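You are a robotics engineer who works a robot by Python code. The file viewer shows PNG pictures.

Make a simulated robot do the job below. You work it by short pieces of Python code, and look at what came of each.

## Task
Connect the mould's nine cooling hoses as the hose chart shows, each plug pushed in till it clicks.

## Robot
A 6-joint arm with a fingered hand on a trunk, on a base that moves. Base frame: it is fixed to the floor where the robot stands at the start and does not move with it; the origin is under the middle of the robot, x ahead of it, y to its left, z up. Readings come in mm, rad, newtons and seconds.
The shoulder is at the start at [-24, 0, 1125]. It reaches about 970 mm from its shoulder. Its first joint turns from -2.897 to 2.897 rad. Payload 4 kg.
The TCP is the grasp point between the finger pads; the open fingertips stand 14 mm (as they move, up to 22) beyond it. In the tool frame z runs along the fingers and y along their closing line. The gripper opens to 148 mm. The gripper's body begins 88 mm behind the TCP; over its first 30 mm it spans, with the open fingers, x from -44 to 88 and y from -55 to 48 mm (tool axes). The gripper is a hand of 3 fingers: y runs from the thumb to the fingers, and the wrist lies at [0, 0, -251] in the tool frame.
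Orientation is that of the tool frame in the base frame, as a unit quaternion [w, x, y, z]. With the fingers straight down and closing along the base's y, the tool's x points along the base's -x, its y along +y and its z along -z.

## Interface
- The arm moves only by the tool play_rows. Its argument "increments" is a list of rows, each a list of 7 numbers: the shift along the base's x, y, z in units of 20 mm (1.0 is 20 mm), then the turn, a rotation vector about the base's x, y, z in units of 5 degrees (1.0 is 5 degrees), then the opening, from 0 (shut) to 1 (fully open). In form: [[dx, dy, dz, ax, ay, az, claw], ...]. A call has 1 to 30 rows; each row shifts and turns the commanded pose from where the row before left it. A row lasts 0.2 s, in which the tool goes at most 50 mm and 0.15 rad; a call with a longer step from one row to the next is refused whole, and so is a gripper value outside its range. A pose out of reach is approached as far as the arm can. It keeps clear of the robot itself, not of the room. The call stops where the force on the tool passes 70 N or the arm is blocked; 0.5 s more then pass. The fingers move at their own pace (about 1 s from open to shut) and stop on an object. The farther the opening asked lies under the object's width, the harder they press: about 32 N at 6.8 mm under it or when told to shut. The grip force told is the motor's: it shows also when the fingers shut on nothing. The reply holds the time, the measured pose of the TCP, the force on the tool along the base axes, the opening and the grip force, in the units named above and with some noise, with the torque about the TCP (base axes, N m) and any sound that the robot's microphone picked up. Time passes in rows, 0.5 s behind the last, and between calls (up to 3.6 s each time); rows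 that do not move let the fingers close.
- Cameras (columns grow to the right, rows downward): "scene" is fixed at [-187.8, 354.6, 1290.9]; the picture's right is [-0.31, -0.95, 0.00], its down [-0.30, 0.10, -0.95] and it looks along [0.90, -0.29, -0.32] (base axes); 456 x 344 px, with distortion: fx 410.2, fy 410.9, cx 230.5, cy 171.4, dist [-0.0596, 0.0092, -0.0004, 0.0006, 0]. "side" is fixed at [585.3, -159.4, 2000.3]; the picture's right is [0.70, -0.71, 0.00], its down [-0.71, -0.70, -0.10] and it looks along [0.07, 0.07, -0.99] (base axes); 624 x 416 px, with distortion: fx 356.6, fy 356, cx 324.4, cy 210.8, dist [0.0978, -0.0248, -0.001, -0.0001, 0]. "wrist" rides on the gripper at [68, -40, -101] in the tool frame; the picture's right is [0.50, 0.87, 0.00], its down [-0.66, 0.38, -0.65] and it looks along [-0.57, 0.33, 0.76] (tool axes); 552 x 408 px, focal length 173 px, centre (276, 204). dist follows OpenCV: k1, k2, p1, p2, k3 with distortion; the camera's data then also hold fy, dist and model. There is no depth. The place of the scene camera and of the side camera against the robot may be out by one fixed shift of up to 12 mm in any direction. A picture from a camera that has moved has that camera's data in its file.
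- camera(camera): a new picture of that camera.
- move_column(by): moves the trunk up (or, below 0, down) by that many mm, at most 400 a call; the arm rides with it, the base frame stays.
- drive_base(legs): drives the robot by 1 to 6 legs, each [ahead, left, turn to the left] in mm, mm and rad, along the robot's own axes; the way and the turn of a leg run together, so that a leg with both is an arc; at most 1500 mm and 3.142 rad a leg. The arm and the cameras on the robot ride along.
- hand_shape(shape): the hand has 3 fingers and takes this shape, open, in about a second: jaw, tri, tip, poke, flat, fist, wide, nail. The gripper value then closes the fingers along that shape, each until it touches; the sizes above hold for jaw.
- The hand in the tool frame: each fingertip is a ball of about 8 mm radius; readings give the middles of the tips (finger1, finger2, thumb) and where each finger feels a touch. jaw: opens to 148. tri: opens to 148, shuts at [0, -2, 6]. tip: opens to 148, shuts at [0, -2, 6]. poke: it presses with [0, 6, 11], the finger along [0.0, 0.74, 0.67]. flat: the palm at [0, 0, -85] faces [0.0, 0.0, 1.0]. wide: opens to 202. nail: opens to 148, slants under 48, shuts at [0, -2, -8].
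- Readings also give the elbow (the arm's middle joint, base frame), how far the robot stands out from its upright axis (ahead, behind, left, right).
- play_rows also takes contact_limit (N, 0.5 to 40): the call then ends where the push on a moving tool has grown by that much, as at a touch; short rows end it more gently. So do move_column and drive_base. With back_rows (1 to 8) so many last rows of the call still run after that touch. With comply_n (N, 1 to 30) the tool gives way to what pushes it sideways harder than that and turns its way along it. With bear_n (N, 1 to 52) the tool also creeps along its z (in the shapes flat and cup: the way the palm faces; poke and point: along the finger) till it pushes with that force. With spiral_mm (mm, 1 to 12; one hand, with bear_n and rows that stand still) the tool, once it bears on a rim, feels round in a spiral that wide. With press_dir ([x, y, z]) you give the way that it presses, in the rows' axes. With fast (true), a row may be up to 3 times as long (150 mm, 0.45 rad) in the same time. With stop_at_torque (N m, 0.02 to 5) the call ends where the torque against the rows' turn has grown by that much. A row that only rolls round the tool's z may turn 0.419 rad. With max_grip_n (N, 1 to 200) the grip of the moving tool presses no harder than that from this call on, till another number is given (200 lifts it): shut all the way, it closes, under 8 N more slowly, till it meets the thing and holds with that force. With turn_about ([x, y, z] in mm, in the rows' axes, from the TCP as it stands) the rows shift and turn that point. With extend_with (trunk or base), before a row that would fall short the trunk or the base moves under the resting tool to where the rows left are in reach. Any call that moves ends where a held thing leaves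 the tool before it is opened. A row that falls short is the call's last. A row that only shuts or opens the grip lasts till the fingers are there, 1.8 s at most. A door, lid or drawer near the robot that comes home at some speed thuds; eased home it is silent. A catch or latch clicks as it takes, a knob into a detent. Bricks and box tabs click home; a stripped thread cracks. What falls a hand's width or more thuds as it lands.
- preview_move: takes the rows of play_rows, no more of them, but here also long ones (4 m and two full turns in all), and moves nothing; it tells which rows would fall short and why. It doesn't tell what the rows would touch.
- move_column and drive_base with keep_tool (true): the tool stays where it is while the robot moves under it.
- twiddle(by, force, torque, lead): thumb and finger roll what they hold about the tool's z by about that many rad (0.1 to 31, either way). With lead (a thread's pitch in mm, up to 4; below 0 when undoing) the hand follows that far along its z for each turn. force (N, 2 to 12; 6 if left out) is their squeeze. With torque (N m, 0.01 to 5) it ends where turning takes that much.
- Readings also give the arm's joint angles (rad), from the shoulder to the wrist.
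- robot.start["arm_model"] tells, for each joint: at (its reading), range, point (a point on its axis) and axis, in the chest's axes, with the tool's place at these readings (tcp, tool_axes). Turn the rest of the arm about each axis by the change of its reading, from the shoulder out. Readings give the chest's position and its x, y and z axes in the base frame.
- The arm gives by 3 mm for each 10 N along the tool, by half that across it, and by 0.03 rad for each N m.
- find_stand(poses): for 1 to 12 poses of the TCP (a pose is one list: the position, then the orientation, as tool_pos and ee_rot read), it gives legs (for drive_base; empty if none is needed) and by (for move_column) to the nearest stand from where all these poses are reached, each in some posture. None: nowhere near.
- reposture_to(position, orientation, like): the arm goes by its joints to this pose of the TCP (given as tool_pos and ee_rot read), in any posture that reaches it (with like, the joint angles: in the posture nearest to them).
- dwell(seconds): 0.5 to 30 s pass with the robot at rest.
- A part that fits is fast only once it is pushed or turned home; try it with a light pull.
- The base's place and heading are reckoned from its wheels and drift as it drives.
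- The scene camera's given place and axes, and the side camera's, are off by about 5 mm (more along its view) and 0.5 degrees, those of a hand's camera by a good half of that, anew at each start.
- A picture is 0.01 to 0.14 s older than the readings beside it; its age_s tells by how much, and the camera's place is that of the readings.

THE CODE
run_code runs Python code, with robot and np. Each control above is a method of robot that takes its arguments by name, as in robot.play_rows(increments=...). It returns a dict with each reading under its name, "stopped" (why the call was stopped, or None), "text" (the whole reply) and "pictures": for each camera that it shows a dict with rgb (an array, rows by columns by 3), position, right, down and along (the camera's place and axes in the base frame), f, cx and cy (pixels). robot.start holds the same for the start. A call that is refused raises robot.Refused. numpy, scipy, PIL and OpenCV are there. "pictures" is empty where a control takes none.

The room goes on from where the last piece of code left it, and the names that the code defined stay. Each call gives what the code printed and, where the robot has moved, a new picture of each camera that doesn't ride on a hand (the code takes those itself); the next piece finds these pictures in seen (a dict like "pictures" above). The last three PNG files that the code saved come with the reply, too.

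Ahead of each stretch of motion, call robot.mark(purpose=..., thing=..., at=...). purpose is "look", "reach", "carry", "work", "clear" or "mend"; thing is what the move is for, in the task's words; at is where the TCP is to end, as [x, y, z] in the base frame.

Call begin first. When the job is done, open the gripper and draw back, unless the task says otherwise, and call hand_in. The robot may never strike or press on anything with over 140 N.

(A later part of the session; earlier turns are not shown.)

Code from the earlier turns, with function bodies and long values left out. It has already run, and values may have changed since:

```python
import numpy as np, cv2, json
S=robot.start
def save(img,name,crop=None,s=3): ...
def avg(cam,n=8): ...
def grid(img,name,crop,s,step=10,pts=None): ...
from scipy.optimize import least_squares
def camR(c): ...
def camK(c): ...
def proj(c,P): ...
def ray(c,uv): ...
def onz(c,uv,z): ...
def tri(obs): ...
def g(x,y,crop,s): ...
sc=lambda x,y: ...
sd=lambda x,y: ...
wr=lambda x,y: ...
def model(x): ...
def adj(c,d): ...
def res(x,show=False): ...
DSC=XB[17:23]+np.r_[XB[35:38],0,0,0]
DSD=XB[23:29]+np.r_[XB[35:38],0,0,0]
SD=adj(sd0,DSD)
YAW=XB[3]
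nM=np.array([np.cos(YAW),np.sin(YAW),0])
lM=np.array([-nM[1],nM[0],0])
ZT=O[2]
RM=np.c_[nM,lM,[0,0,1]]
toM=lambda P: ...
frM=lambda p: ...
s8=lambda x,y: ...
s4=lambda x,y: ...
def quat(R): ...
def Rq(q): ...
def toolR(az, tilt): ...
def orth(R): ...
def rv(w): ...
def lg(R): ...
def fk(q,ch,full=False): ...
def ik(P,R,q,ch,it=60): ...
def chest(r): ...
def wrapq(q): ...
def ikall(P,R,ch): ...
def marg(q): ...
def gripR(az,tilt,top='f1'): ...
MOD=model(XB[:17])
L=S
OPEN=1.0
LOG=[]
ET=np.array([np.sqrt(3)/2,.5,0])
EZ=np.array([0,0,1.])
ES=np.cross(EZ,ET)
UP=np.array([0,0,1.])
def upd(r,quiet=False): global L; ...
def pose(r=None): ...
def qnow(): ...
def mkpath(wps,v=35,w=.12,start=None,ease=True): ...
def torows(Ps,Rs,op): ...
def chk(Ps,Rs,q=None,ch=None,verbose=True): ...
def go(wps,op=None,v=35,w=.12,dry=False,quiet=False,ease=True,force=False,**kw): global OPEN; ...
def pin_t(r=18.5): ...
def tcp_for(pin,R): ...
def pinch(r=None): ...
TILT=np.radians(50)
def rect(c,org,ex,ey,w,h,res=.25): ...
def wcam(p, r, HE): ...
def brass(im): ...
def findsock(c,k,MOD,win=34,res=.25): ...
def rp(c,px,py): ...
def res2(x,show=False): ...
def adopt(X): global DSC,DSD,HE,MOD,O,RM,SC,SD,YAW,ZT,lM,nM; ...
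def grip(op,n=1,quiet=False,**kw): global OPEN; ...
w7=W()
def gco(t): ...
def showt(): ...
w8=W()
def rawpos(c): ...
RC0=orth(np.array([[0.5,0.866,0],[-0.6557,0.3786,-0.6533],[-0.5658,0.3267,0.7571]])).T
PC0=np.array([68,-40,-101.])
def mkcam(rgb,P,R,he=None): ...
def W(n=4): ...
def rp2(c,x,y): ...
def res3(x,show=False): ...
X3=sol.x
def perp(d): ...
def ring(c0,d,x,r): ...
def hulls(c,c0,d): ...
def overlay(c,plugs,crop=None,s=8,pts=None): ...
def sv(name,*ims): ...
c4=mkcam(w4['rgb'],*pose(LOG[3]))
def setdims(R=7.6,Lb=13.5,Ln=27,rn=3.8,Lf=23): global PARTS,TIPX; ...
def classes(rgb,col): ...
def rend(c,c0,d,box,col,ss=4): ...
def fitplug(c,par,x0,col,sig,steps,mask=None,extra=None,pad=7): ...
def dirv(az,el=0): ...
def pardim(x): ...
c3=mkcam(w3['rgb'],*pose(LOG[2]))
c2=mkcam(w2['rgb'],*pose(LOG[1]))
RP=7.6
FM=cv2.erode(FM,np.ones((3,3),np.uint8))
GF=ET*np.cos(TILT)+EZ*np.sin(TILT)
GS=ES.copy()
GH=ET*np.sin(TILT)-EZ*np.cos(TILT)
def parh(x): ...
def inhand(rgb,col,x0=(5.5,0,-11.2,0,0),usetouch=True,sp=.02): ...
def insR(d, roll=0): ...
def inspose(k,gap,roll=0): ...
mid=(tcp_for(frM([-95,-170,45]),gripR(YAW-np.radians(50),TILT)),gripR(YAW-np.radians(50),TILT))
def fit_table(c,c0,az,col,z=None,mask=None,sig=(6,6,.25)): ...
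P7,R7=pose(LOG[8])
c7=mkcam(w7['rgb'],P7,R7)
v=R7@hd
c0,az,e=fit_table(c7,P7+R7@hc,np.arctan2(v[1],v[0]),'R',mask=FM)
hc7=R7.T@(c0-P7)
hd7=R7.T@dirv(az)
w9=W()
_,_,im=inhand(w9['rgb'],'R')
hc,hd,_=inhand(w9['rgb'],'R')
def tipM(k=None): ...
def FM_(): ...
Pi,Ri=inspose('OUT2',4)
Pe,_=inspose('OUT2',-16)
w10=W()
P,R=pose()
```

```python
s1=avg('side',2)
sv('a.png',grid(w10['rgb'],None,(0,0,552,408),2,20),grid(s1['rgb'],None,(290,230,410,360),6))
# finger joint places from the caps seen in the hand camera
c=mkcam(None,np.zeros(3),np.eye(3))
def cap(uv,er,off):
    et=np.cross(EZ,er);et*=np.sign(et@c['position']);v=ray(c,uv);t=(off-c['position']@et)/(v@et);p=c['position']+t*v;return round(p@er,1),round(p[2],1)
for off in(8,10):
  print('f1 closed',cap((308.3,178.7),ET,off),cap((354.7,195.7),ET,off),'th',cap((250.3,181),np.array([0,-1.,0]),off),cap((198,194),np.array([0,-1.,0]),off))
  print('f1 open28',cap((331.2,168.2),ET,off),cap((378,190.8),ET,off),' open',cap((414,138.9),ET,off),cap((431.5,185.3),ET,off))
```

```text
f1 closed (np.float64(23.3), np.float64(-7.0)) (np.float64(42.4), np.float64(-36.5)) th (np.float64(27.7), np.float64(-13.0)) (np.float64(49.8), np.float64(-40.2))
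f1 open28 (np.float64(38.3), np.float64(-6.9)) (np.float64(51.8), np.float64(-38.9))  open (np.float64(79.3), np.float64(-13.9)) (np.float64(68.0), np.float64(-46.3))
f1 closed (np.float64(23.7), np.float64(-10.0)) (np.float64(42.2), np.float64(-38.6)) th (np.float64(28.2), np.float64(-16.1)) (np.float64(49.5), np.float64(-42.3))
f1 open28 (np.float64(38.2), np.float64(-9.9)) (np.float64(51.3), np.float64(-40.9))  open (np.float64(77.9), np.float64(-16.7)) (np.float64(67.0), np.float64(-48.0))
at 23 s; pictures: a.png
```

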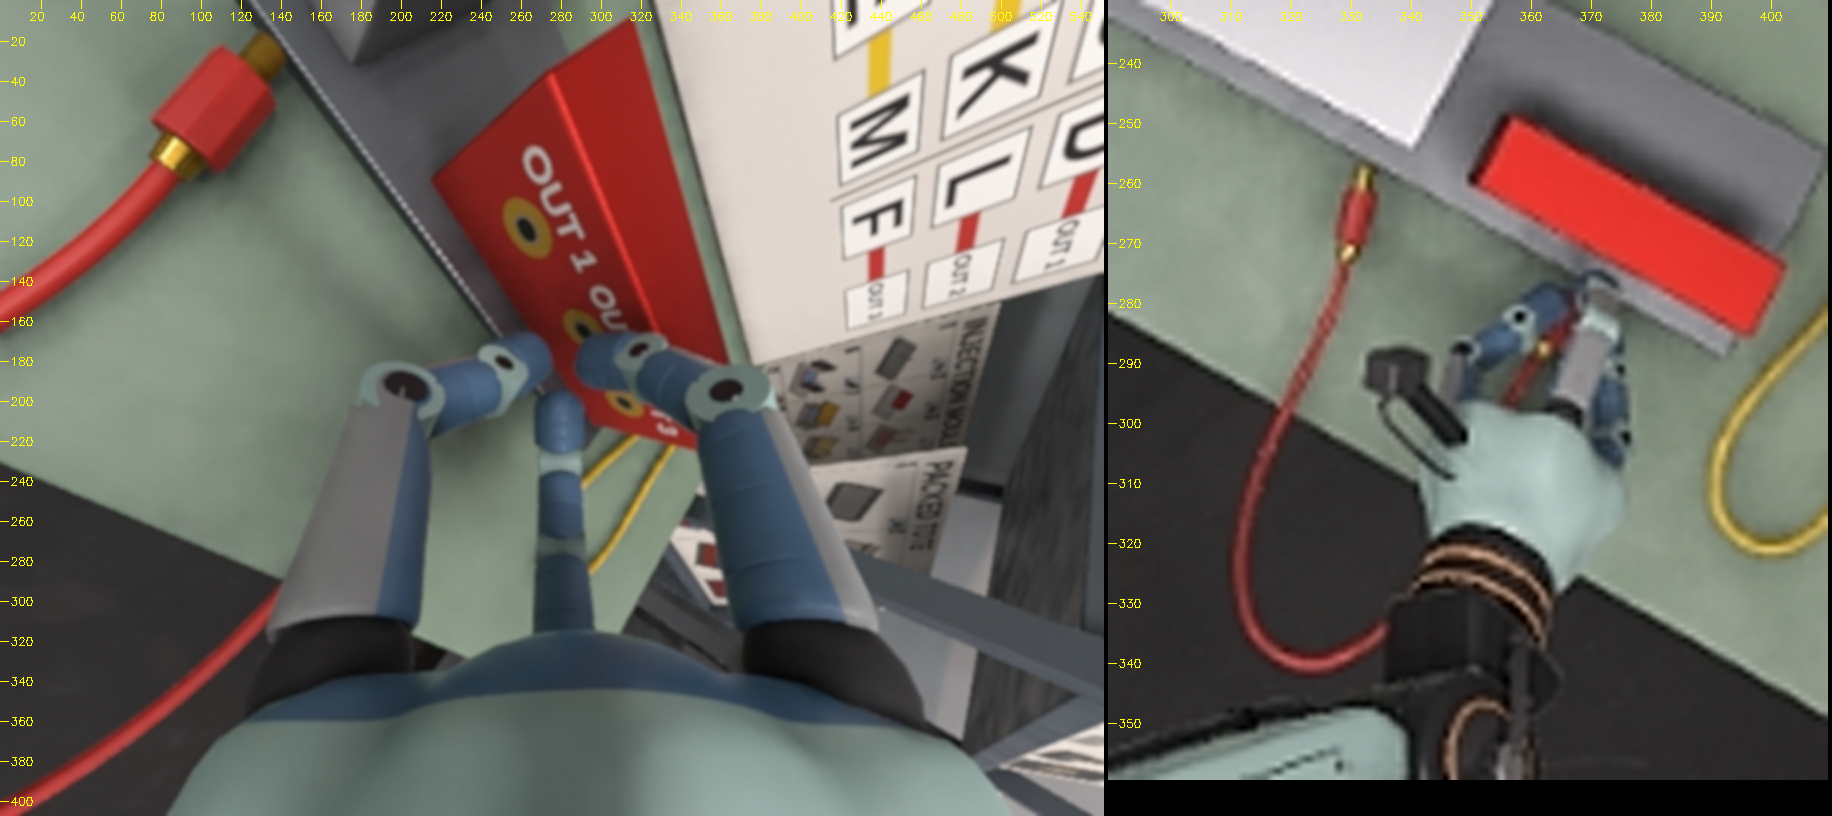

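```python
SDc=lambda p:adj(p,DSD)
def side(n=3): return adj(avg('side',n),DSD)
def scene(n=3): return adj(avg('scene',n),DSC)
FC=7.5; HC=-10.6   # plug centre ahead of / below the TCP at the grasp
def graspP(c0,az,tilt=None):
    R=gripR(az,TILT);return np.array(c0)-R@(GF*FC+GH*HC),R
fer=onz(SD,(362.3,287.3),ZT+RP);c0=fer+18*nM;print(toM(c0))
Pg,Rg=graspP(c0,YAW)
robot.mark(purpose='mend',thing='red hose, dropped plug',at=list(map(float,Pg)))
r=go([(Pg-40*Rg[:,2]+[0,0,4],Rg)],op=26/148,v=15)
w=W();c1,az,e=fit_table(w,c0,YAW,'R');print(toM(c1),np.degrees(az-YAW),e)
sv('a.png',overlay(w,[(c1,dirv(az))]))
```

```text
[ -37.69 -257.69    7.6 ]
rows 5 ikerr 0.0002 margin 0.89 maxstep 0.06 minJ6 0.76 qend [ 0.77  0.82  1.59 -1.62 -0.8   1.92]
tool_pos: [557.6, -335.7, 909.4] | wrist_force: [-0.2, 0.7, -0.6] | moment: [-0.01, 0.0, 0.02] | grip_width: 26.2 | gripper_force: 0.0 | fingertips: [[18.7, 10.7, 6.3], [-17.2, 11.1, 6.0], [0.3, -21.3, 6.2]] | joint angles: [0.768, 0.817, 0.0, 1.585, -1.635, -0.803, 1.936] | joints allow a turn about the tool's z of: [1.047, -4.887]
[ -36.18 -260.13    7.6 ] -7.980342170125873 0.30691390162705473
at 24 s; pictures: scene, side, a.png
```

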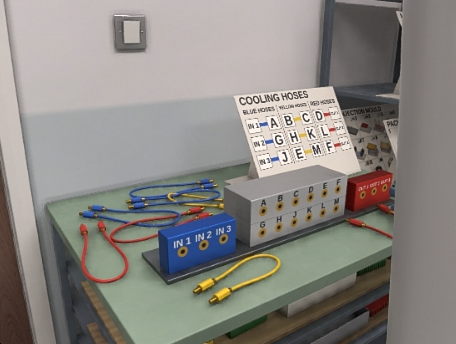

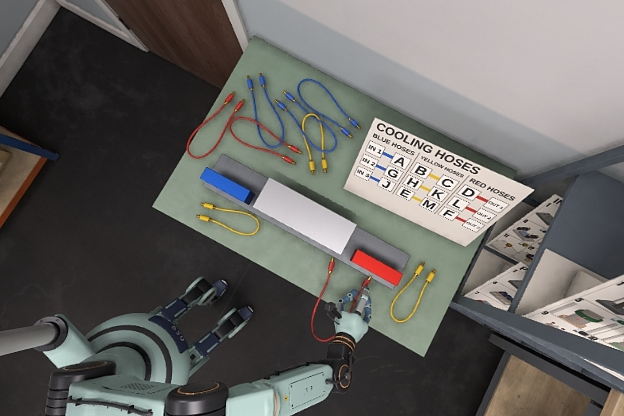

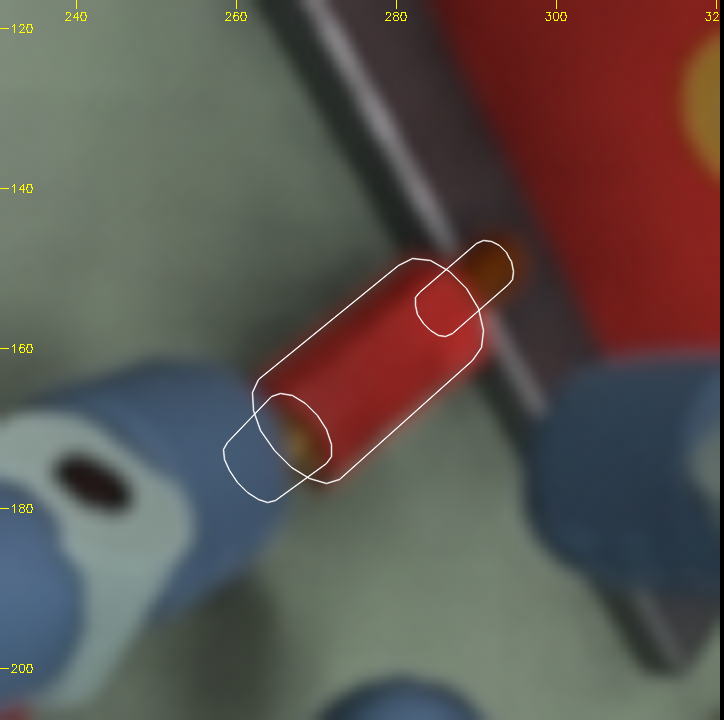

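```python
FO=np.ones((408,552),np.float32)
for poly in([(0,235),(60,228),(110,200),(190,185),(255,200),(300,250),(315,310),(295,365),(230,415),(170,470),(110,530),(0,545)],[(532,290),(550,225),(610,182),(750,165),(800,165),(800,430),(590,390),(545,350)]):
    cv2.fillPoly(FO,[np.int32(np.round(np.array(poly)/8+[229.5,139.5]))],0)
for poly in([(231,168),(190,176),(165,180),(150,210),(125,325),(205,310),(205,215),(231,208)],[(329,160),(347,165),(380,178),(410,180),(450,330),(365,305),(362,210),(329,193)],[(269,212),(275,202),(287,202),(294,212),(297,315),(268,315)]):
    cv2.fillPoly(FO,[np.int32(poly)],0)
FO=cv2.erode(FO,np.ones((3,3),np.uint8))
el=np.radians(4.7)
par=lambda x:(np.array([x[0],x[1],ZT+8.7]),dirv(x[2],el))
x,e=fitplug(w,par,[c1[0],c1[1],az],'R',[4,4,.2],[.3,.3,.015],FO);c1=par(x)[0];az=x[2];print(toM(c1),np.degrees(az-YAW),e)
im0=overlay(w,[par(x)],s=6)
c1[2]=ZT+RP
Pg,Rg=graspP(c1,az)
r=go([(Pg-10*Rg[:,2]+[0,0,3],Rg)],v=14,quiet=True)
r=go([(Pg+[0,0,3],Rg),(Pg+[0,0,-5],Rg)],v=4,ease=False,contact_limit=6);showt();print('TCP-Pg',(pose()[0]-Pg)@RM)
r=grip(14/148,6,max_grip_n=4);showt()
wa=W();hc,hd,im=inhand(wa['rgb'],'R',x0=(7,0,-11,0,.08),sp=.05)
sv('a.png',im0,im)
```

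```text
[ -37.27 -259.23    8.7 ] -7.554329844244431 0.17580778680769618
rows 4 ikerr 0.0001 margin 0.95 maxstep 0.01 minJ6 0.68 qend [ 0.69  0.87  1.59 -1.4  -0.68  1.85]
tool_pos: [587.8, -326.9, 881.0] | wrist_force: [0.5, 0.3, 1.9] | moment: [0.02, -0.01, 0.02] | grip_width: 26.6 | gripper_force: 0.0 | fingertips: [[18.7, 10.7, 6.3], [-17.2, 11.1, 6.0], [0.0, -19.8, 5.0]] | touch: [-, -, [-5.3, -21.5, 15.0]] | joint angles: [0.693, 0.86, 0.0, 1.595, -1.403, -0.682, 1.859] | joints allow a turn about the tool's z of: [1.047, -4.887] | stopped in row 4: the force on the tool changed by as much as was asked; the commanded pose now lies on the row's line, as far along as the tool got
STOPPED stopped in row 4: the force on the tool changed by as much as was asked; the commanded pose now lies on the row's line, as far along as the tool got
tips(f,s,h) [[18.7, -0.1, 12.5], [-1.4, 18.2, -11.0], [-2.5, -17.1, -10.8]] touch [None, None, [1.6, -16.0, -21.4]]
TCP-Pg [-0.52 -0.38  2.13]
tool_pos: [587.5, -326.8, 881.3] | wrist_force: [-0.8, 0.3, 1.8] | mean force: [-0.1, -0.08, 1.53] | moment: [0.02, -0.06, 0.02] | grip_width: 15.6 | gripper_force: 4.2 | fingertips: [[11.4, 7.4, 4.7], [-12.8, 7.6, 6.0], [-0.3, -14.4, 5.8]] | touch: [[9.9, 6.1, 14.4], [-11.1, 2.9, 5.2], [-1.9, -9.2, 5.0]] | joint angles: [0.693, 0.859, 0.0, 1.597, -1.4, -0.684, 1.854] | joints allow a turn about the tool's z of: [1.047, -4.887]
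tips(f,s,h) [[12.3, 0.7, 7.4], [-0.1, 13.0, -9.4], [-0.4, -12.3, -9.4]] touch [[18.5, 0.3, -0.4], [-1.3, 8.1, -9.6], [-0.2, -7.0, -8.0]]
in hand f,s,h [ 7.5  -0.3  -8.05] yaw,pitch deg [ 0.13 -0.34] err 0.239 tip [35.   -0.24 -8.21]
at 29 s; pictures: scene, side, a.png
```

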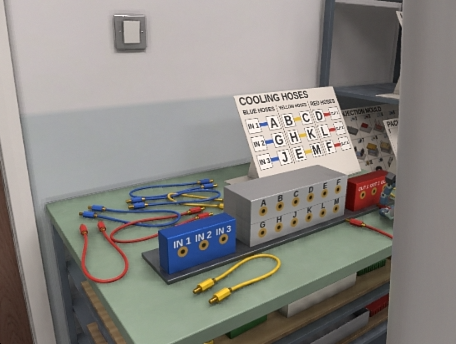

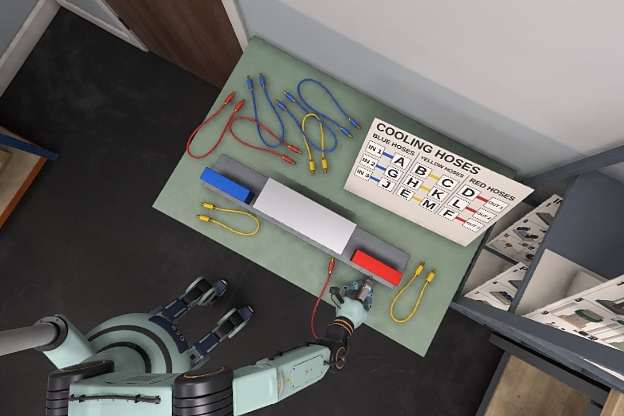

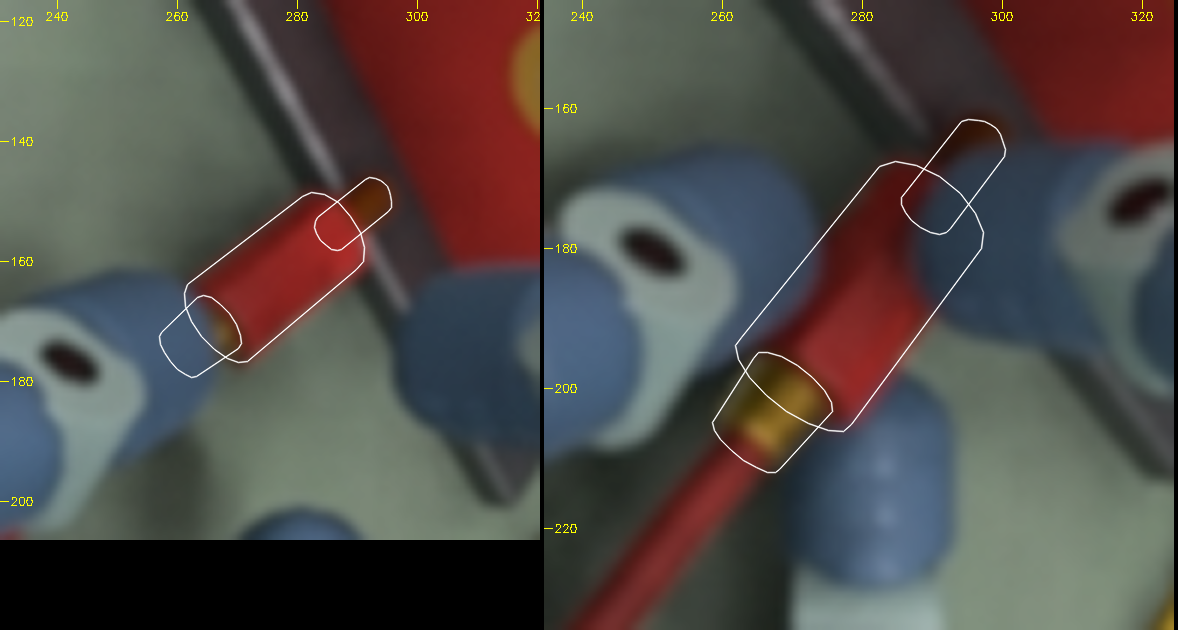

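```python
Pi,Ri=inspose('OUT2',7)
robot.mark(purpose='carry',thing='red hose, plug to OUT 2',at=list(map(float,Pi)))
r=go([(Pi,Ri)],v=12,w=.05);showt()
wb=W();hc,hd,im=inhand(wb['rgb'],'R',x0=(7,0,-9,0,0),sp=.05);print('tip',tipM('OUT2'))
for k in('OUT1','OUT2'):print(k,findsock(wb,k,MOD))
P,R=pose()
sv('a.png',overlay(wb,[],(240,130,330,230),8,proj(wb,[MOD['OUT2']])),im)
```

```text
rows 5 ikerr 0.0000 margin 0.97 maxstep 0.07 minJ6 0.68 qend [ 0.72  0.83  1.52 -1.63 -0.78  2.  ]
tool_pos: [588.6, -325.3, 915.8] | wrist_force: [-0.4, -0.3, -0.4] | moment: [0.0, -0.03, 0.04] | grip_width: 17.4 | gripper_force: 3.9 | fingertips: [[11.4, 7.4, 4.7], [-13.7, 8.1, 4.5], [-0.3, -15.6, 5.1]] | touch: [[8.4, 4.6, 11.3], [-10.9, 2.8, 5.3], [-1.7, -9.2, 5.0]] | joint angles: [0.719, 0.827, 0.0, 1.52, -1.648, -0.771, 2.005] | joints allow a turn about the tool's z of: [0.873, -4.887]
tips(f,s,h) [[12.3, 0.7, 7.4], [-1.6, 13.9, -8.9], [-1.3, -13.4, -9.5]] touch [[14.8, -0.2, 0.1], [-1.1, 7.9, -9.6], [-0.1, -7.1, -7.9]]
in hand f,s,h [ 9.12 -3.56 -7.84] yaw,pitch deg [-17.89  12.57] err 0.558 tip [ 34.67 -11.8   -1.85]
tip [-9.73 10.47  4.99]
OUT1 (array([274.81, 104.43]), array([ 1.12, -2.62]), 0.12392225116491318)
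OUT2 (array([301.52, 156.63]), array([-0.88, -3.12]), 0.10682090371847153)
at 31 s; pictures: scene, side, a.png
```

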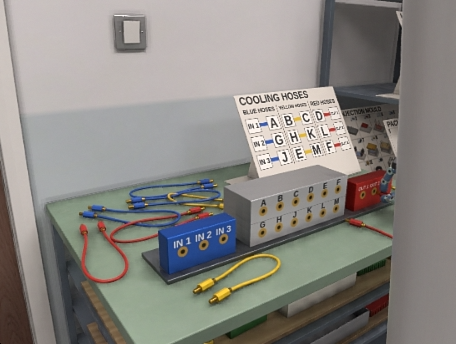

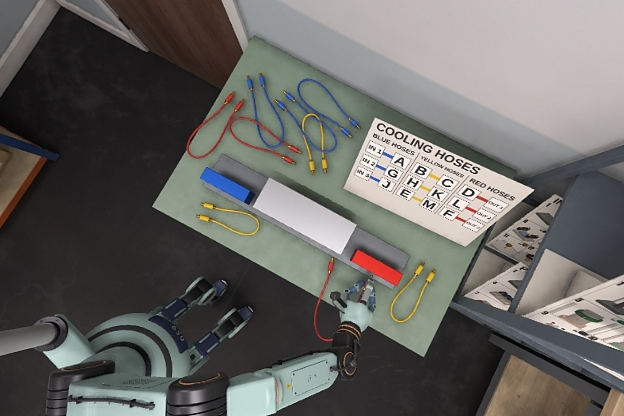

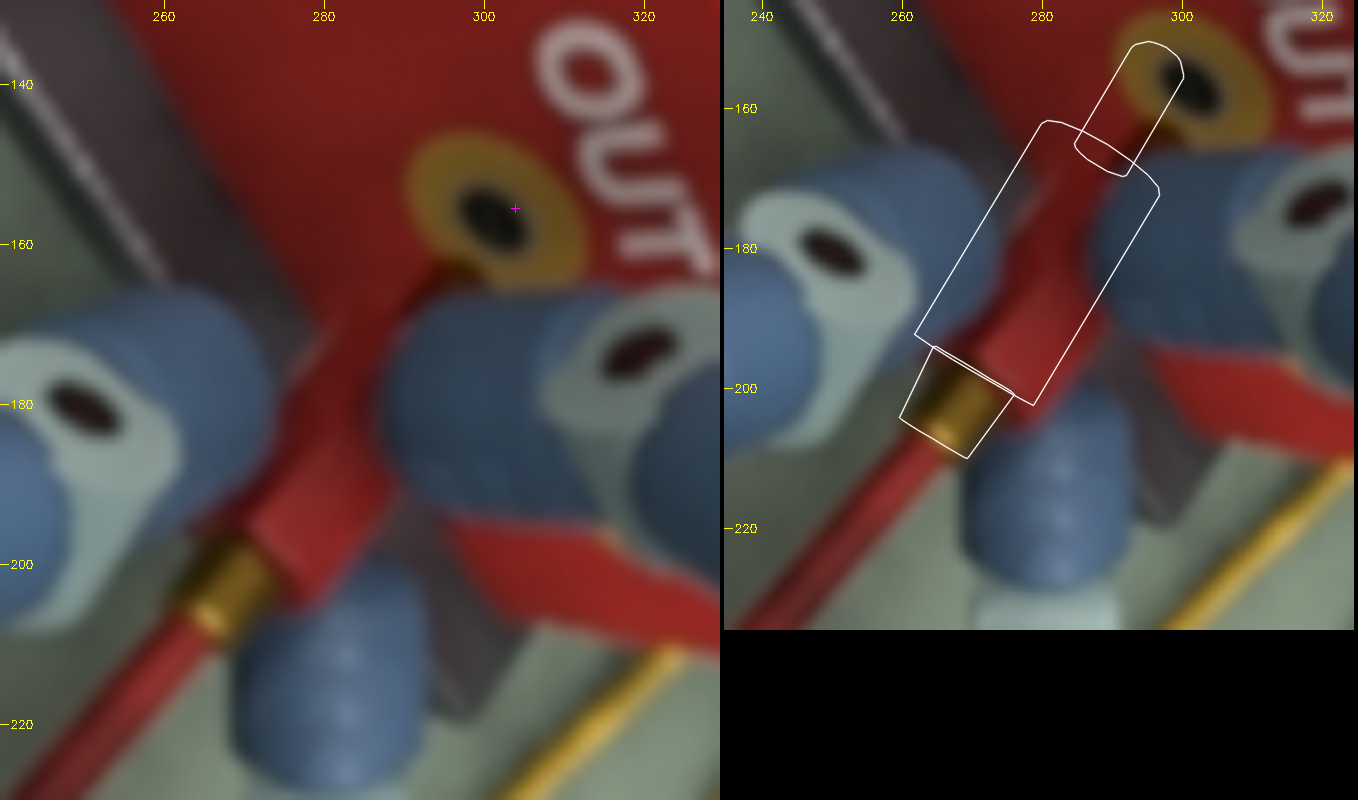

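```python
p=robot.camera(camera='wrist')['pictures']['wrist'];P,R=pose()
print('cam reported - tool based',(p['position']-P-R@PC0)@RM, np.degrees(lg(camR(p).T@(R@RC0).T))@RM)
print('cmd - meas',(Pi-P)@RM,np.degrees(lg(Ri@R.T))@RM)
r=upd(robot.dwell(seconds=.5));P,R=pose()
p=robot.camera(camera='wrist')['pictures']['wrist']
print('cam reported - tool based',(p['position']-P-R@PC0)@RM, np.degrees(lg(camR(p).T@(R@RC0).T))@RM)
print('cmd - meas',(Pi-P)@RM,np.degrees(lg(Ri@R.T))@RM,L['chest position'],L['robot x, y, heading'])
wb=W()
for k in('OUT1','OUT2'):print(k,findsock(wb,k,MOD))
```

```text
cam reported - tool based [ 1.38 -2.01  3.16] [-0.04 -0.1  -0.04]
cmd - meas [2.3  1.13 1.01] [ 0.2  -0.52 -0.08]
tool_pos: [588.6, -325.0, 915.6] | wrist_force: [0.9, -1.0, -0.5] | mean force: [-0.12, -0.51, -0.35] | moment: [-0.02, 0.0, 0.02] | grip_width: 17.3 | gripper_force: 4.4 | fingertips: [[11.4, 7.4, 4.7], [-13.7, 8.1, 4.5], [-0.3, -15.6, 5.1]] | touch: [[8.4, 5.1, 10.8], [-10.7, 2.1, 4.6], [-2.2, -9.6, 4.8]] | joint angles: [0.717, 0.827, 0.0, 1.522, -1.646, -0.771, 2.004]
cam reported - tool based [ 1.68 -1.98  3.3 ] [-0.02  0.03 -0.07]
cmd - meas [2.22 0.84 1.21] [ 0.21 -0.38 -0.13] [-54.1, -0.1, 1129.9] [-1.9, -1.9, 0.003]
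OUT1 (array([275.06, 104.88]), array([ 1.12, -2.62]), 0.12386687099933624)
OUT2 (array([301.57, 156.77]), array([-0.62, -3.12]), 0.10650234669446945)
at 31 s; pictures: scene, side
```

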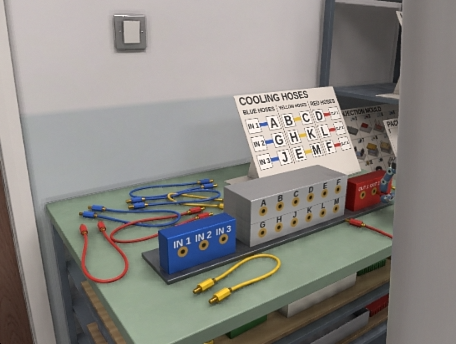

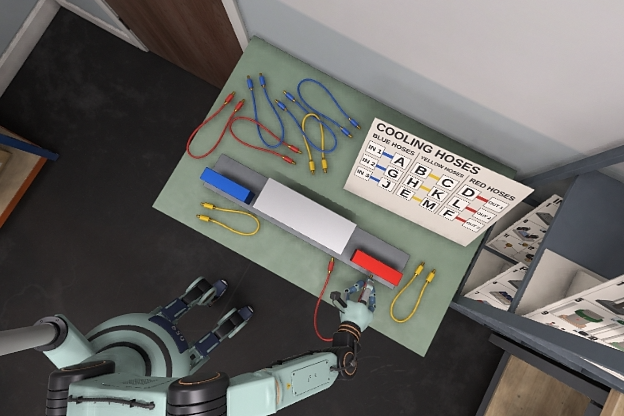

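```python
from scipy.ndimage import map_coordinates, gaussian_filter1d
def W(n=4):
    P,R=pose();p=avg('wrist',n);c=mkcam(p['rgb'],P,R);c['dP']=p['position']-P-R@PC0;return c
BLK=FO.copy()
cv2.fillPoly(BLK,[np.int32([(236,170),(262,163),(277,168),(291,160),(301,160),(303,164),(325,162),(380,176),(410,180),(450,330),(552,408),(0,408),(0,400),(125,325),(150,210),(165,178)])],0)
def ringfit(c,k,off=np.zeros(3),mask=None):
    mask=BLK if mask is None else mask
    f=c['rgb'].astype(np.float32);s=f.sum(2)+20
    b=(f[...,1]-f[...,2])/s
    ctr=MOD[k]+off;ang=np.arange(48)*np.pi/24;rr=np.arange(7,15.01,.2)
    E=np.outer(np.cos(ang),lM)+np.outer(np.sin(ang),UP);out=None
    if ((ctr-c['position'])@c['along'])<30:return None
    for it in range(3):
        pts=[]
        for e in E:
            uv=proj(c,ctr+np.outer(rr,e))
            if uv.min()<1 or uv[:,0].max()>550 or uv[:,1].max()>406:continue
            if map_coordinates(mask,uv.T[::-1],order=0)[:33].min()<.5:continue
            v=map_coordinates(b,uv.T[::-1],order=1);hi=v[:12].max();lo=np.median(v[-10:])
            if hi-lo<.07 or hi<.08:continue
            j=np.argmax(v[:12]);th=(hi+lo)/2
            idx=np.where(v[j:]<th)[0]
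            if not len(idx):continue
            i=j+idx[0];t=rr[i-1]+.2*(v[i-1]-th)/(v[i-1]-v[i]);pts.append(np.array([e@lM,e[2]])*t)
        if len(pts)<14:return None
        pts=np.array(pts)
        s_=least_squares(lambda x:np.r_[np.hypot(*(pts-x[:2]).T)-x[2],(x[2]-RRING)*.7],[0,0,RRING],loss='cauchy',f_scale=.2)
        ctr=ctr+lM*s_.x[0]+UP*s_.x[1];n=(np.abs(s_.fun[:-1])<.4).sum()
    if n<14:return None
    return dict(uv=proj(c,ctr)[0],d=(ctr-MOD[k])@RM,r=s_.x[2],n=n)
RRING=10.9
SOCKS=[k for k in MOD if k in 'ABCDEFGHJKLM' or k[:2] in('IN','OU')]
DONE=set()
def locate(c,k,prior=np.zeros(3),sig=2.5,verbose=True,mask=None):
    # offset (base axes) of the real sockets from the model, as this picture sees them
    obs=[];off=prior.copy()
    o=findsock(c,k,{k:MOD[k]+prior})
    if o is not None and o[2]>.06 and np.hypot(*o[1])<9:off=prior+lM*o[1][0]+UP*o[1][1]
    for j in SOCKS:
        if j in DONE or np.linalg.norm(MOD[j]-MOD[k])>150:continue
        o=ringfit(c,j,off,mask)
        if o and abs(o['r']-RRING)<1:obs.append((j,o))
    def f(x):
        return np.concatenate([(proj(c,MOD[j]+x)[0]-o['uv'])/(.25*np.sqrt(48/o['n'])*(1 if j==k else 1.3)) for j,o in obs]+[(x-prior)/sig])
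    s_=least_squares(f,off,loss='soft_l1')
    x=s_.x.copy()
    for j,o in obs:
        if j==k:
            v=ray(c,o['uv']);x=c['position']+v*((MOD[k]+x-c['position'])@nM)/(v@nM)-MOD[k]
    if verbose:print('rings',[(j,o['d'][1:].round(1).tolist(),round(o['r'],2),int(o['n'])) for j,o in obs],'off M',x@RM,'res',np.abs(s_.fun[:-3]).max().round(1) if obs else None,'dP',c.get('dP',np.zeros(3))@RM)
    return x
MOD=model(X3[:17])
wb=W()
locate(w9,'OUT2');locate(w10,'OUT2',mask=FO);locate(w,'OUT2',mask=FO);locate(wa,'OUT2');off=locate(wb,'OUT2')
for c in(c2,c3,c4):locate(c,'L',mask=FO)
```

```text
rings [('OUT1', [1.1, 0.4], np.float64(11.3), 47), ('OUT2', [0.0, 0.7], np.float64(11.67), 27)] off M [-1.91  1.49  2.69] res 0.6 dP [0. 0. 0.]
rings [('OUT1', [1.3, -2.0], np.float64(11.57), 47), ('OUT3', [-2.4, -2.2], np.float64(11.44), 22)] off M [-3.01  2.03  1.84] res 0.4 dP [0. 0. 0.]
rings [('OUT1', [1.0, -0.1], np.float64(11.3), 48), ('OUT2', [0.0, 0.1], np.float64(11.51), 48)] off M [-2.53  1.33  1.92] res 0.6 dP [0. 0. 0.]
rings [('OUT1', [1.5, 1.0], np.float64(11.11), 48), ('OUT2', [0.7, 1.1], np.float64(11.31), 48)] off M [-1.55  1.95  2.22] res 0.4 dP [0. 0. 0.]
rings [('OUT1', [1.0, -2.9], np.float64(11.49), 48), ('OUT2', [-0.8, -2.4], np.float64(11.71), 26)] off M [-3.48  1.74  1.16] res 0.7 dP [ 1.68 -1.98  3.3 ]
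rings [('D', [-0.8, 0.4], np.float64(10.45), 25), ('E', [-1.0, 0.9], np.float64(10.7), 15), ('K', [-0.7, -1.0], np.float64(10.48), 48), ('L', [-1.4, -1.1], np.float64(10.52), 42), ('M', [-1.8, -0.6], np.float64(10.35), 35)] off M [-0.48 -0.67  0.8 ] res 1.9 dP [0. 0. 0.]
rings [('L', [0.7, 1.9], np.float64(10.23), 48)] off M [0.55 0.06 0.15] res 0.0 dP [0. 0. 0.]
rings [('L', [1.0, 1.5], np.float64(10.46), 19)] off M [0.6  0.3  0.11] res 0.0 dP [0. 0. 0.]
at 31 s; pictures: none, as the robot has not moved
```

```python
hc,hd=parh([7.5,-.3,-8.0,0,0])
v=MOD['OUT2']+off-wb['position'];off=off+v*((-2.8-off@nM)/(v@nM));print(off@RM)
OFF=off
def inspose(k,gap,R=None):
    R=insR(hd) if R is None else R;return MOD[k]+OFF-gap*nM-R@(hc+TIPX*hd),R
def tipM(k):
    P,R=pose();return (P+R@(hc+TIPX*hd)-MOD[k]-OFF)@RM
print('tip',tipM('OUT2'))
R=pose()[1]
Pi,Ri=inspose('OUT2',3,R);Pe,_=inspose('OUT2',-16,R)
robot.mark(purpose='work',thing='red hose, plug into OUT 2',at=list(map(float,Pe)))
r=go([(Pi,Ri),(Pe,Ri)],v=2.5,w=.03,ease=False,contact_limit=3);showt()
print('tip',tipM('OUT2'),'F',FM_())
wc=W();P,R=pose();locate(wc,'OUT2',OFF)
sv('a.png',overlay(wc,[],(240,130,330,230),8,proj(wc,[MOD['OUT2']+OFF])),overlay(wc,[(P+R@hc,R@hd)],(240,130,330,230),8))
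```

```text
[-2.8   1.25  0.45]
tip [-6.47 -1.28 -0.88]
rows 10 ikerr 0.0000 margin 0.95 maxstep 0.01 minJ6 0.75 qend [ 0.69  0.85  1.47 -1.66 -0.75  2.05]
tool_pos: [598.2, -320.1, 917.9] | wrist_force: [-0.2, -0.1, 0.3] | moment: [0.03, -0.01, -0.02] | grip_width: 17.5 | gripper_force: 4.2 | fingertips: [[11.4, 7.4, 4.7], [-15.5, 8.0, 5.3], [-0.3, -15.6, 5.1]] | touch: [[8.6, 6.5, 11.7], [-10.8, 3.2, 5.2], [-2.5, -10.0, 4.4]] | joint angles: [0.702, 0.831, 0.0, 1.506, -1.648, -0.761, 2.021] | joints allow a turn about the tool's z of: [0.873, -4.887] | stopped in row 6: the force on the tool changed by as much as was asked; the commanded pose now lies on the row's line, as far along as the tool got
STOPPED stopped in row 6: the force on the tool changed by as much as was asked; the commanded pose now lies on the row's line, as far along as the tool got
tips(f,s,h) [[12.3, 0.7, 7.4], [-2.0, 14.7, -10.6], [-1.3, -13.4, -9.5]] touch [[15.8, 1.3, 0.7], [-1.0, 8.2, -9.3], [-1.2, -7.4, -8.3]]
tip [4.12 0.68 1.44] F [-0.22 -0.04  0.3 ]
rings [('OUT1', [1.2, 2.0], np.float64(11.16), 44)] off M [-2.1   0.95  1.13] res 0.0 dP [ 0.59 -0.88  0.4 ]
at 33 s; pictures: scene, side, a.png
```

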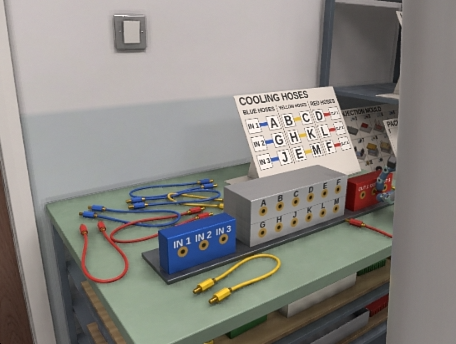

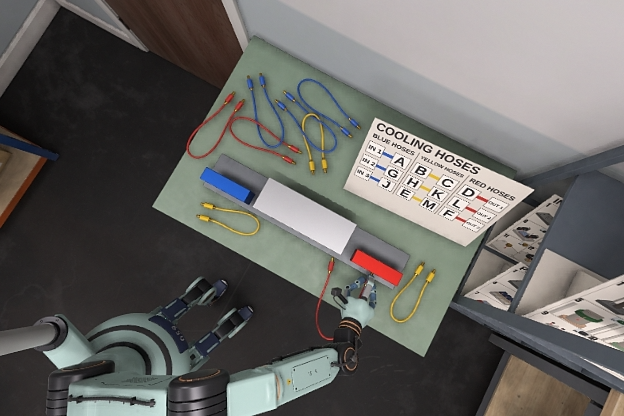

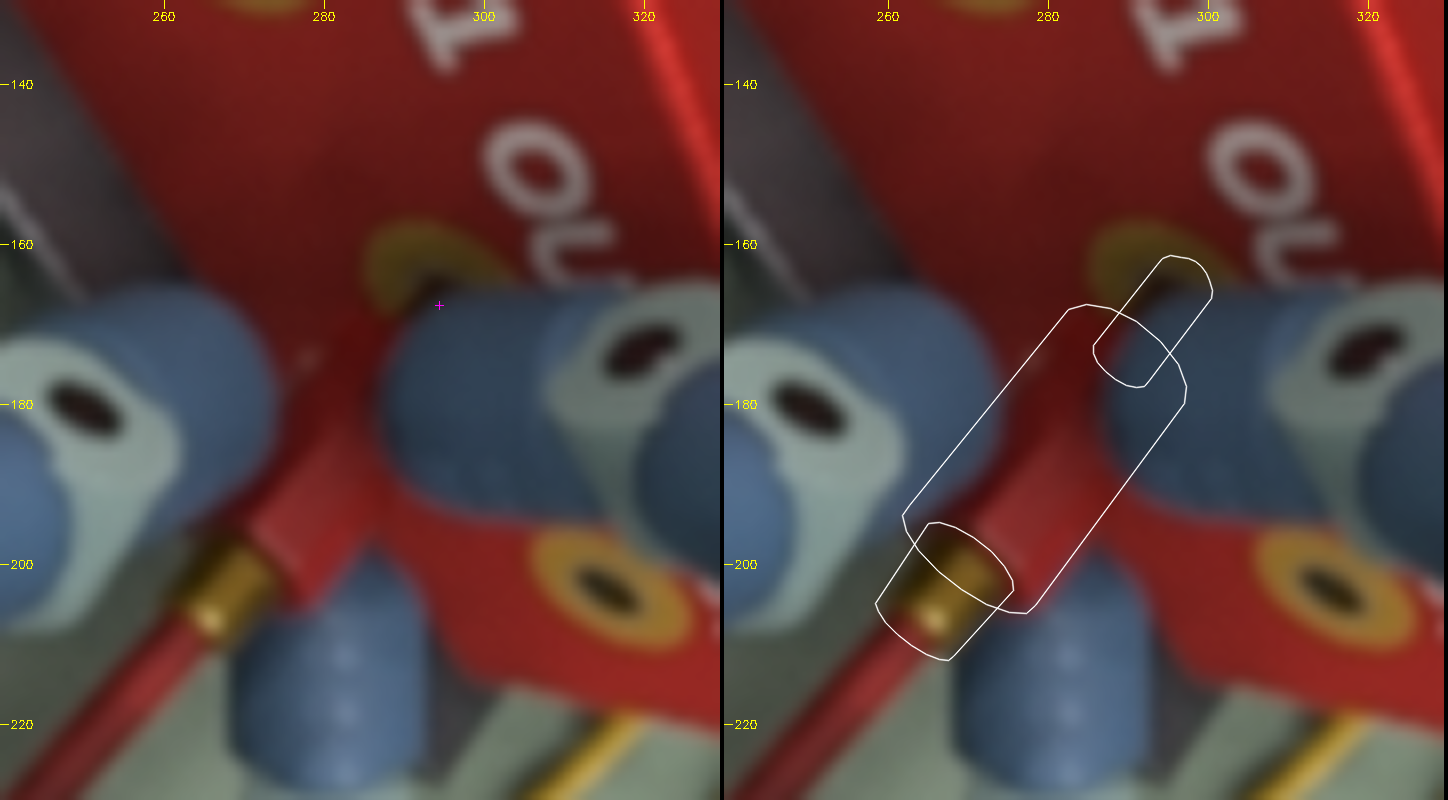

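```python
P,R=pose()
r=go([(P+12*nM,R)],op=11/148,v=2.5,ease=False,contact_limit=12,max_grip_n=12);showt()
print(r['text']);print('tip',tipM('OUT2'),'F',FM_())
wc=W();P,R=pose();locate(wc,'OUT2',OFF)
sv('a.png',overlay(wc,[],(240,130,330,230),8,proj(wc,[MOD['OUT2']+OFF])),overlay(wc,[(P+R@hc,R@hd)],(240,130,330,230),8))
```

```text
rows 5 ikerr 0.0000 margin 0.96 maxstep 0.01 minJ6 0.75 qend [ 0.69  0.84  1.48 -1.65 -0.75  2.05]
tool_pos: [604.6, -319.6, 920.0] | wrist_force: [-11.2, -2.8, 4.6] | moment: [0.06, -0.06, 0.03] | grip_width: 17.5 | gripper_force: 12.1 | fingertips: [[9.5, 5.2, 3.8], [-14.5, 7.5, 4.7], [-0.3, -15.6, 5.1]] | touch: [[7.8, 5.4, 12.8], [-10.5, 2.5, 3.9], [-1.8, -9.9, 5.1]] | joint angles: [0.691, 0.838, 0.0, 1.485, -1.656, -0.754, 2.044] | joints allow a turn about the tool's z of: [0.873, -5.061]
tips(f,s,h) [[9.9, -0.2, 5.9], [-2.1, 13.7, -9.8], [-1.3, -13.4, -9.5]] touch [[15.9, 0.8, -1.0], [-2.1, 7.4, -8.5], [-0.3, -7.7, -8.3]]
time: 34.2
tool_pos: [604.6, -319.6, 920.0]
ee_rot: [0.054, 0.833, 0.356, 0.42]
wrist_force: [-11.2, -2.8, 4.6]
moment: [0.06, -0.06, 0.03]
grip_width: 17.5
gripper_force: 12.1
shape: jaw
fingertips: [[9.5, 5.2, 3.8], [-14.5, 7.5, 4.7], [-0.3, -15.6, 5.1]]
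touch: [[7.8, 5.4, 12.8], [-10.5, 2.5, 3.9], [-1.8, -9.9, 5.1]]
joint angles: [0.691, 0.838, 0.0, 1.485, -1.656, -0.754, 2.044]
elbow: [237.8, -192.4, 1312.7]
joints allow a turn about the tool's z of: [0.873, -5.061]
trunk travel left (down, up): [-275.0, 42.0]
robot x, y, heading: [-2.0, -1.9, 0.003]
stands out: [630.0, 279.0, 350.0, 429.0]
chest position: [-55.8, -0.1, 1129.5]
chest axes: [[0.9914, -0.0002, -0.1309], [0.0002, 1.0, 0.0001], [0.1309, -0.0001, 0.9914]]
tip [10.42 -0.65  3.61] F [-11.54   0.41   4.6 ]
rings [('OUT1', [0.5, 1.7], np.float64(11.3), 44)] off M [-2.32  0.31  1.06] res 0.0 dP [ 1.38 -0.63  1.12]
at 34 s; pictures: scene, side, a.png
```

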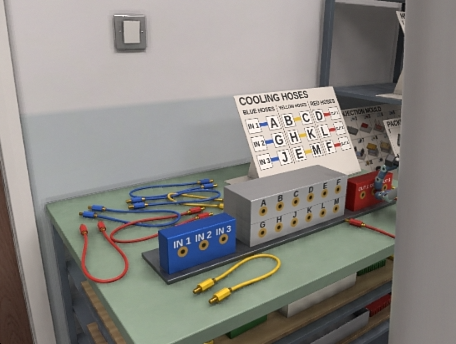

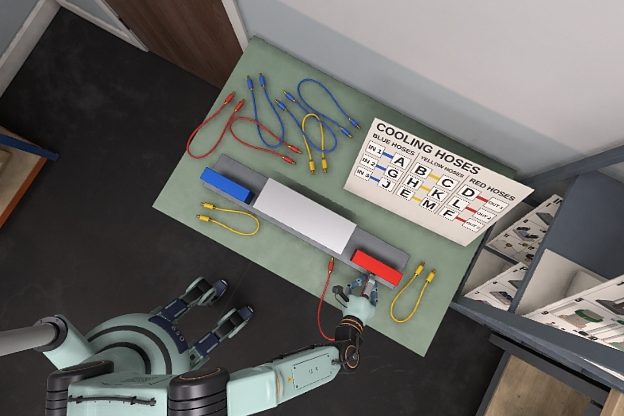

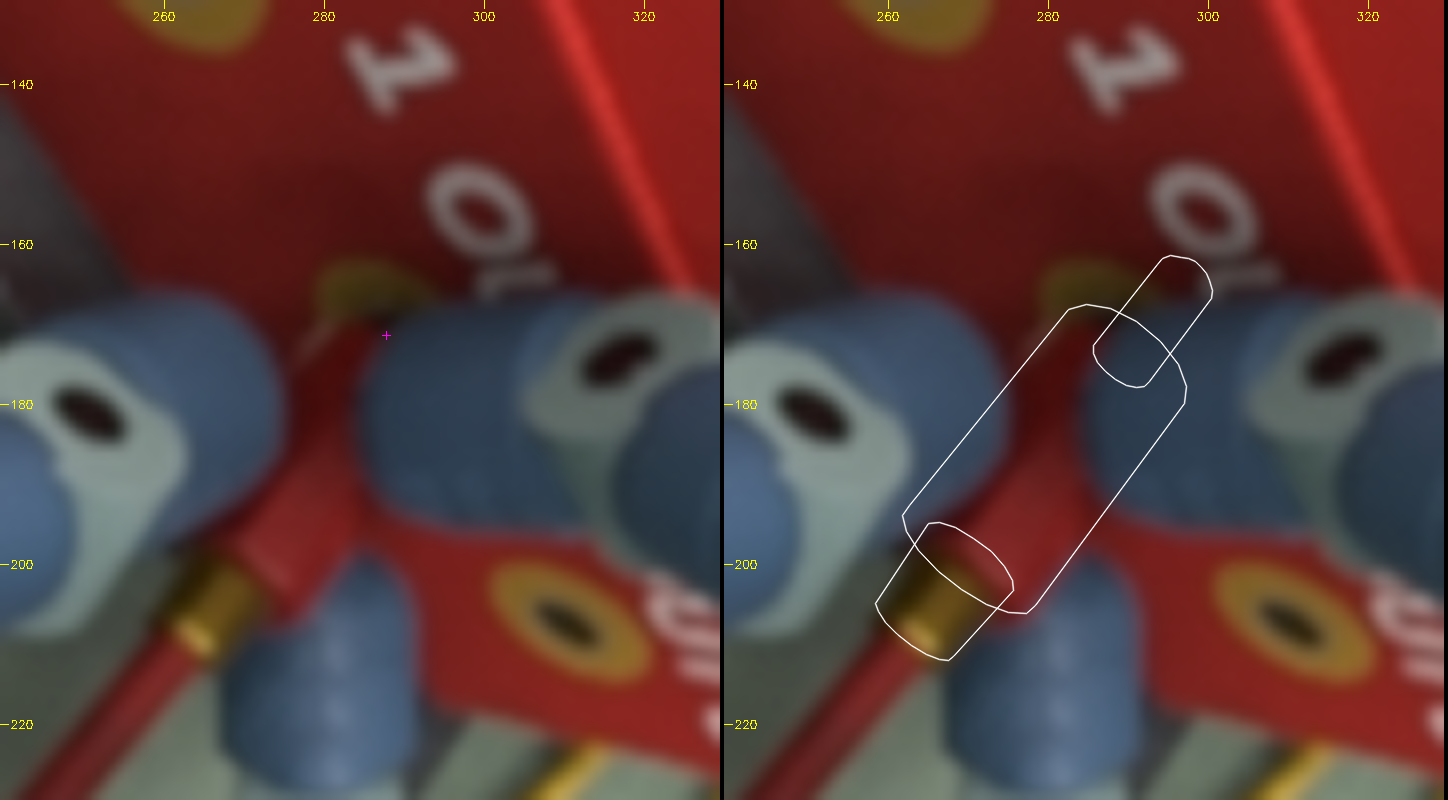

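```python
def rel(dM,n,op=None,quiet=False,**kw):
    global OPEN
    if op is not None:OPEN=op
    d=RM@np.array(dM,float)/n/20
    return upd(robot.play_rows(increments=[[float(d[0]),float(d[1]),float(d[2]),0,0,0,float(OPEN)]]*n,**kw),quiet)
r=rel([8,0,-1],4,op=10/148,max_grip_n=20,contact_limit=16);showt()
print('tip',tipM('OUT2'),'F',FM_(),[k for k in r if k not in S])
wc=W();P,R=pose();locate(wc,'OUT2',OFF)
sv('a.png',overlay(wc,[],(240,130,330,230),8,proj(wc,[MOD['OUT2']+OFF])),overlay(wc,[(P+R@hc,R@hd)],(240,130,330,230),8))
```

```text
tool_pos: [615.5, -313.5, 923.2] | wrist_force: [-5.9, -0.7, 14.5] | moment: [0.03, -0.14, -0.06] | grip_width: 15.5 | gripper_force: 19.4 | fingertips: [[2.4, 1.3, -1.2], [-8.2, 11.2, 3.7], [-0.1, -9.7, 3.4]] | touch: [[-0.5, 0.1, 5.9], [-7.4, 6.1, 11.9], [-3.0, -6.8, 4.4]] | joint angles: [0.679, 0.843, 0.0, 1.463, -1.658, -0.745, 2.061] | joints allow a turn about the tool's z of: [0.873, -5.061]
tips(f,s,h) [[0.8, -0.1, 2.9], [1.9, 13.8, -3.5], [-0.6, -8.4, -6.0]] touch [[4.3, 0.3, -4.1], [7.0, 9.0, -10.2], [-0.5, -4.4, -7.4]]
tip [22.6   2.23  6.89] F [-5.86  0.96 14.5 ] ['touch', "joints allow a turn about the tool's z of"]
rings [('OUT1', [3.0, 4.6], np.float64(11.1), 32)] off M [-0.75  2.23  1.43] res 0.1 dP [-1.12 -2.37  0.63]
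at 36 s; pictures: scene, side, a.png
```

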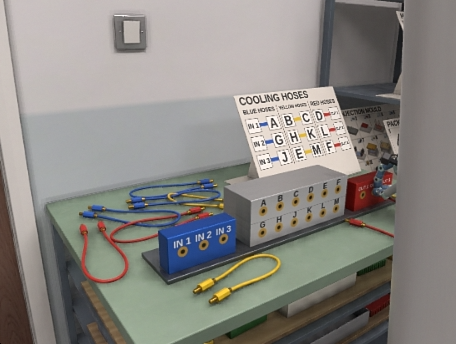

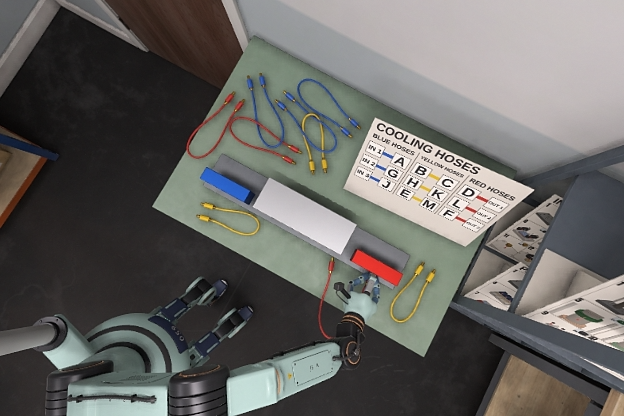

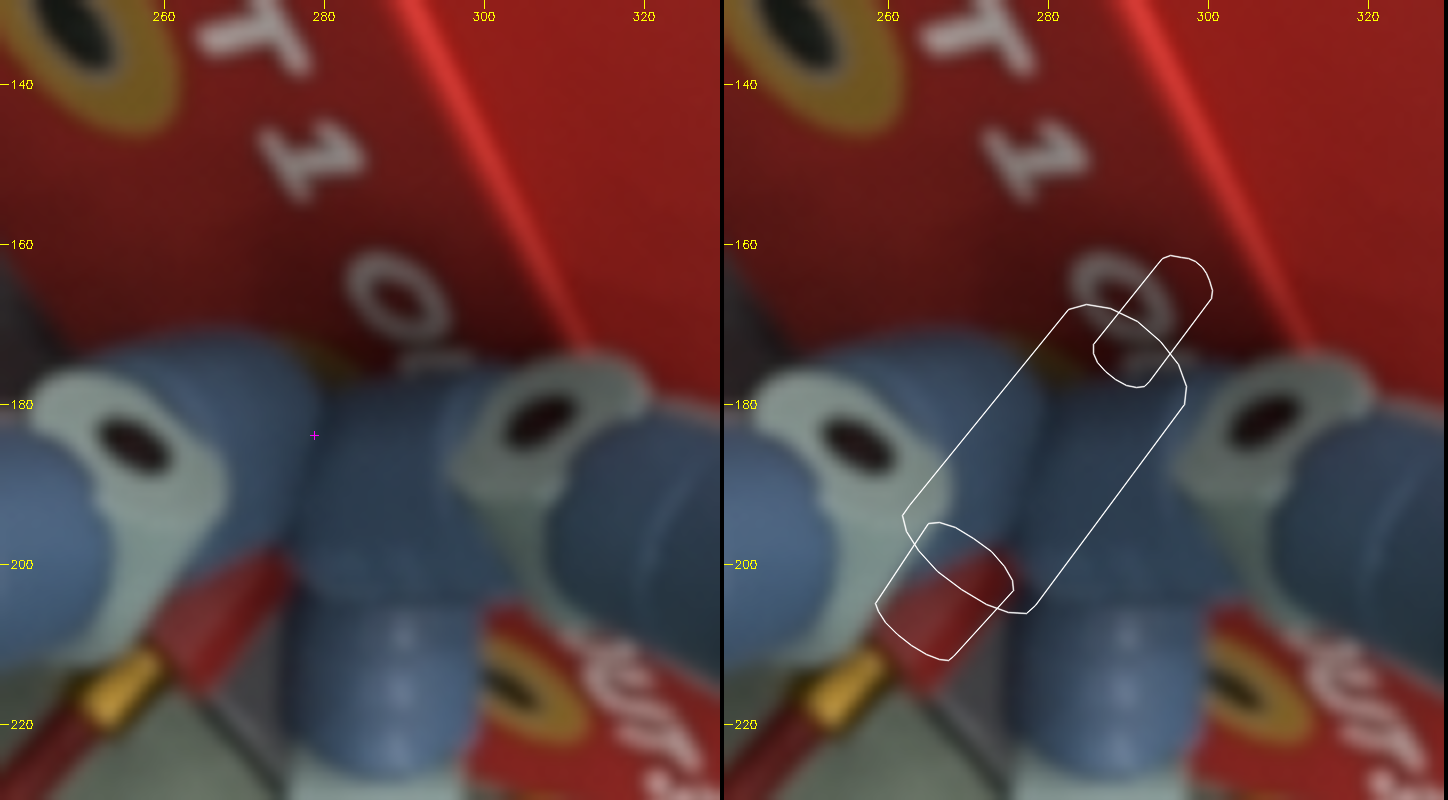

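```python
robot.mark(purpose='mend',thing='red hose, plug in OUT 2',at=list(map(float,pose()[0]-20*nM)))
r=grip(26/148,1);print('tip',tipM('OUT2'))
r=rel([-20,0,0],3);print('tip',tipM('OUT2'))
wc=W();P,R=pose();o=locate(wc,'OUT2',OFF,mask=FO)
s_=MOD['OUT2']+o
par=lambda x:(s_+nM*x[0]-dirv(YAW+x[1],x[2])*TIPX,dirv(YAW+x[1],x[2]))
sv('a.png',overlay(wc,[],(240,130,330,230),8,proj(wc,[s_])),overlay(wc,[par([8,0,0])],(240,130,330,230),8))
```

```text
tool_pos: [610.1, -316.4, 923.8] | wrist_force: [-11.5, -2.0, -2.8] | mean force: [-5.33, -0.96, -0.6] | moment: [0.03, -0.21, 0.05] | grip_width: 26.4 | gripper_force: 0.0 | fingertips: [[11.9, 5.5, 2.9], [-18.1, 10.6, 5.6], [-0.1, -20.5, 6.2]] | touch: [[24.4, 14.2, 1.0], -, -] | joint angles: [0.684, 0.834, 0.0, 1.482, -1.648, -0.75, 2.047] | joints allow a turn about the tool's z of: [0.873, -5.061]
tip [16.63  0.94  7.56]
tool_pos: [596.6, -320.4, 914.9] | wrist_force: [-5.0, -1.0, -1.9] | moment: [0.01, -0.06, 0.01] | grip_width: 28.3 | gripper_force: 0.0 | fingertips: [[25.9, 16.3, 7.9], [-18.1, 10.6, 5.6], [-0.1, -20.5, 6.2]] | touch: [[30.8, 18.2, 14.5], -, -] | joint angles: [0.705, 0.838, 0.0, 1.51, -1.642, -0.768, 2.009] | joints allow a turn about the tool's z of: [0.873, -4.887]
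tip [ 2.5   1.1  -1.52]
rings [('OUT1', [0.9, 2.6], np.float64(11.04), 44), ('OUT3', [1.2, 2.9], np.float64(11.71), 31)] off M [-2.6   0.86  2.42] res 0.4 dP [0.24 0.21 0.88]
at 39 s; pictures: scene, side, a.png
```

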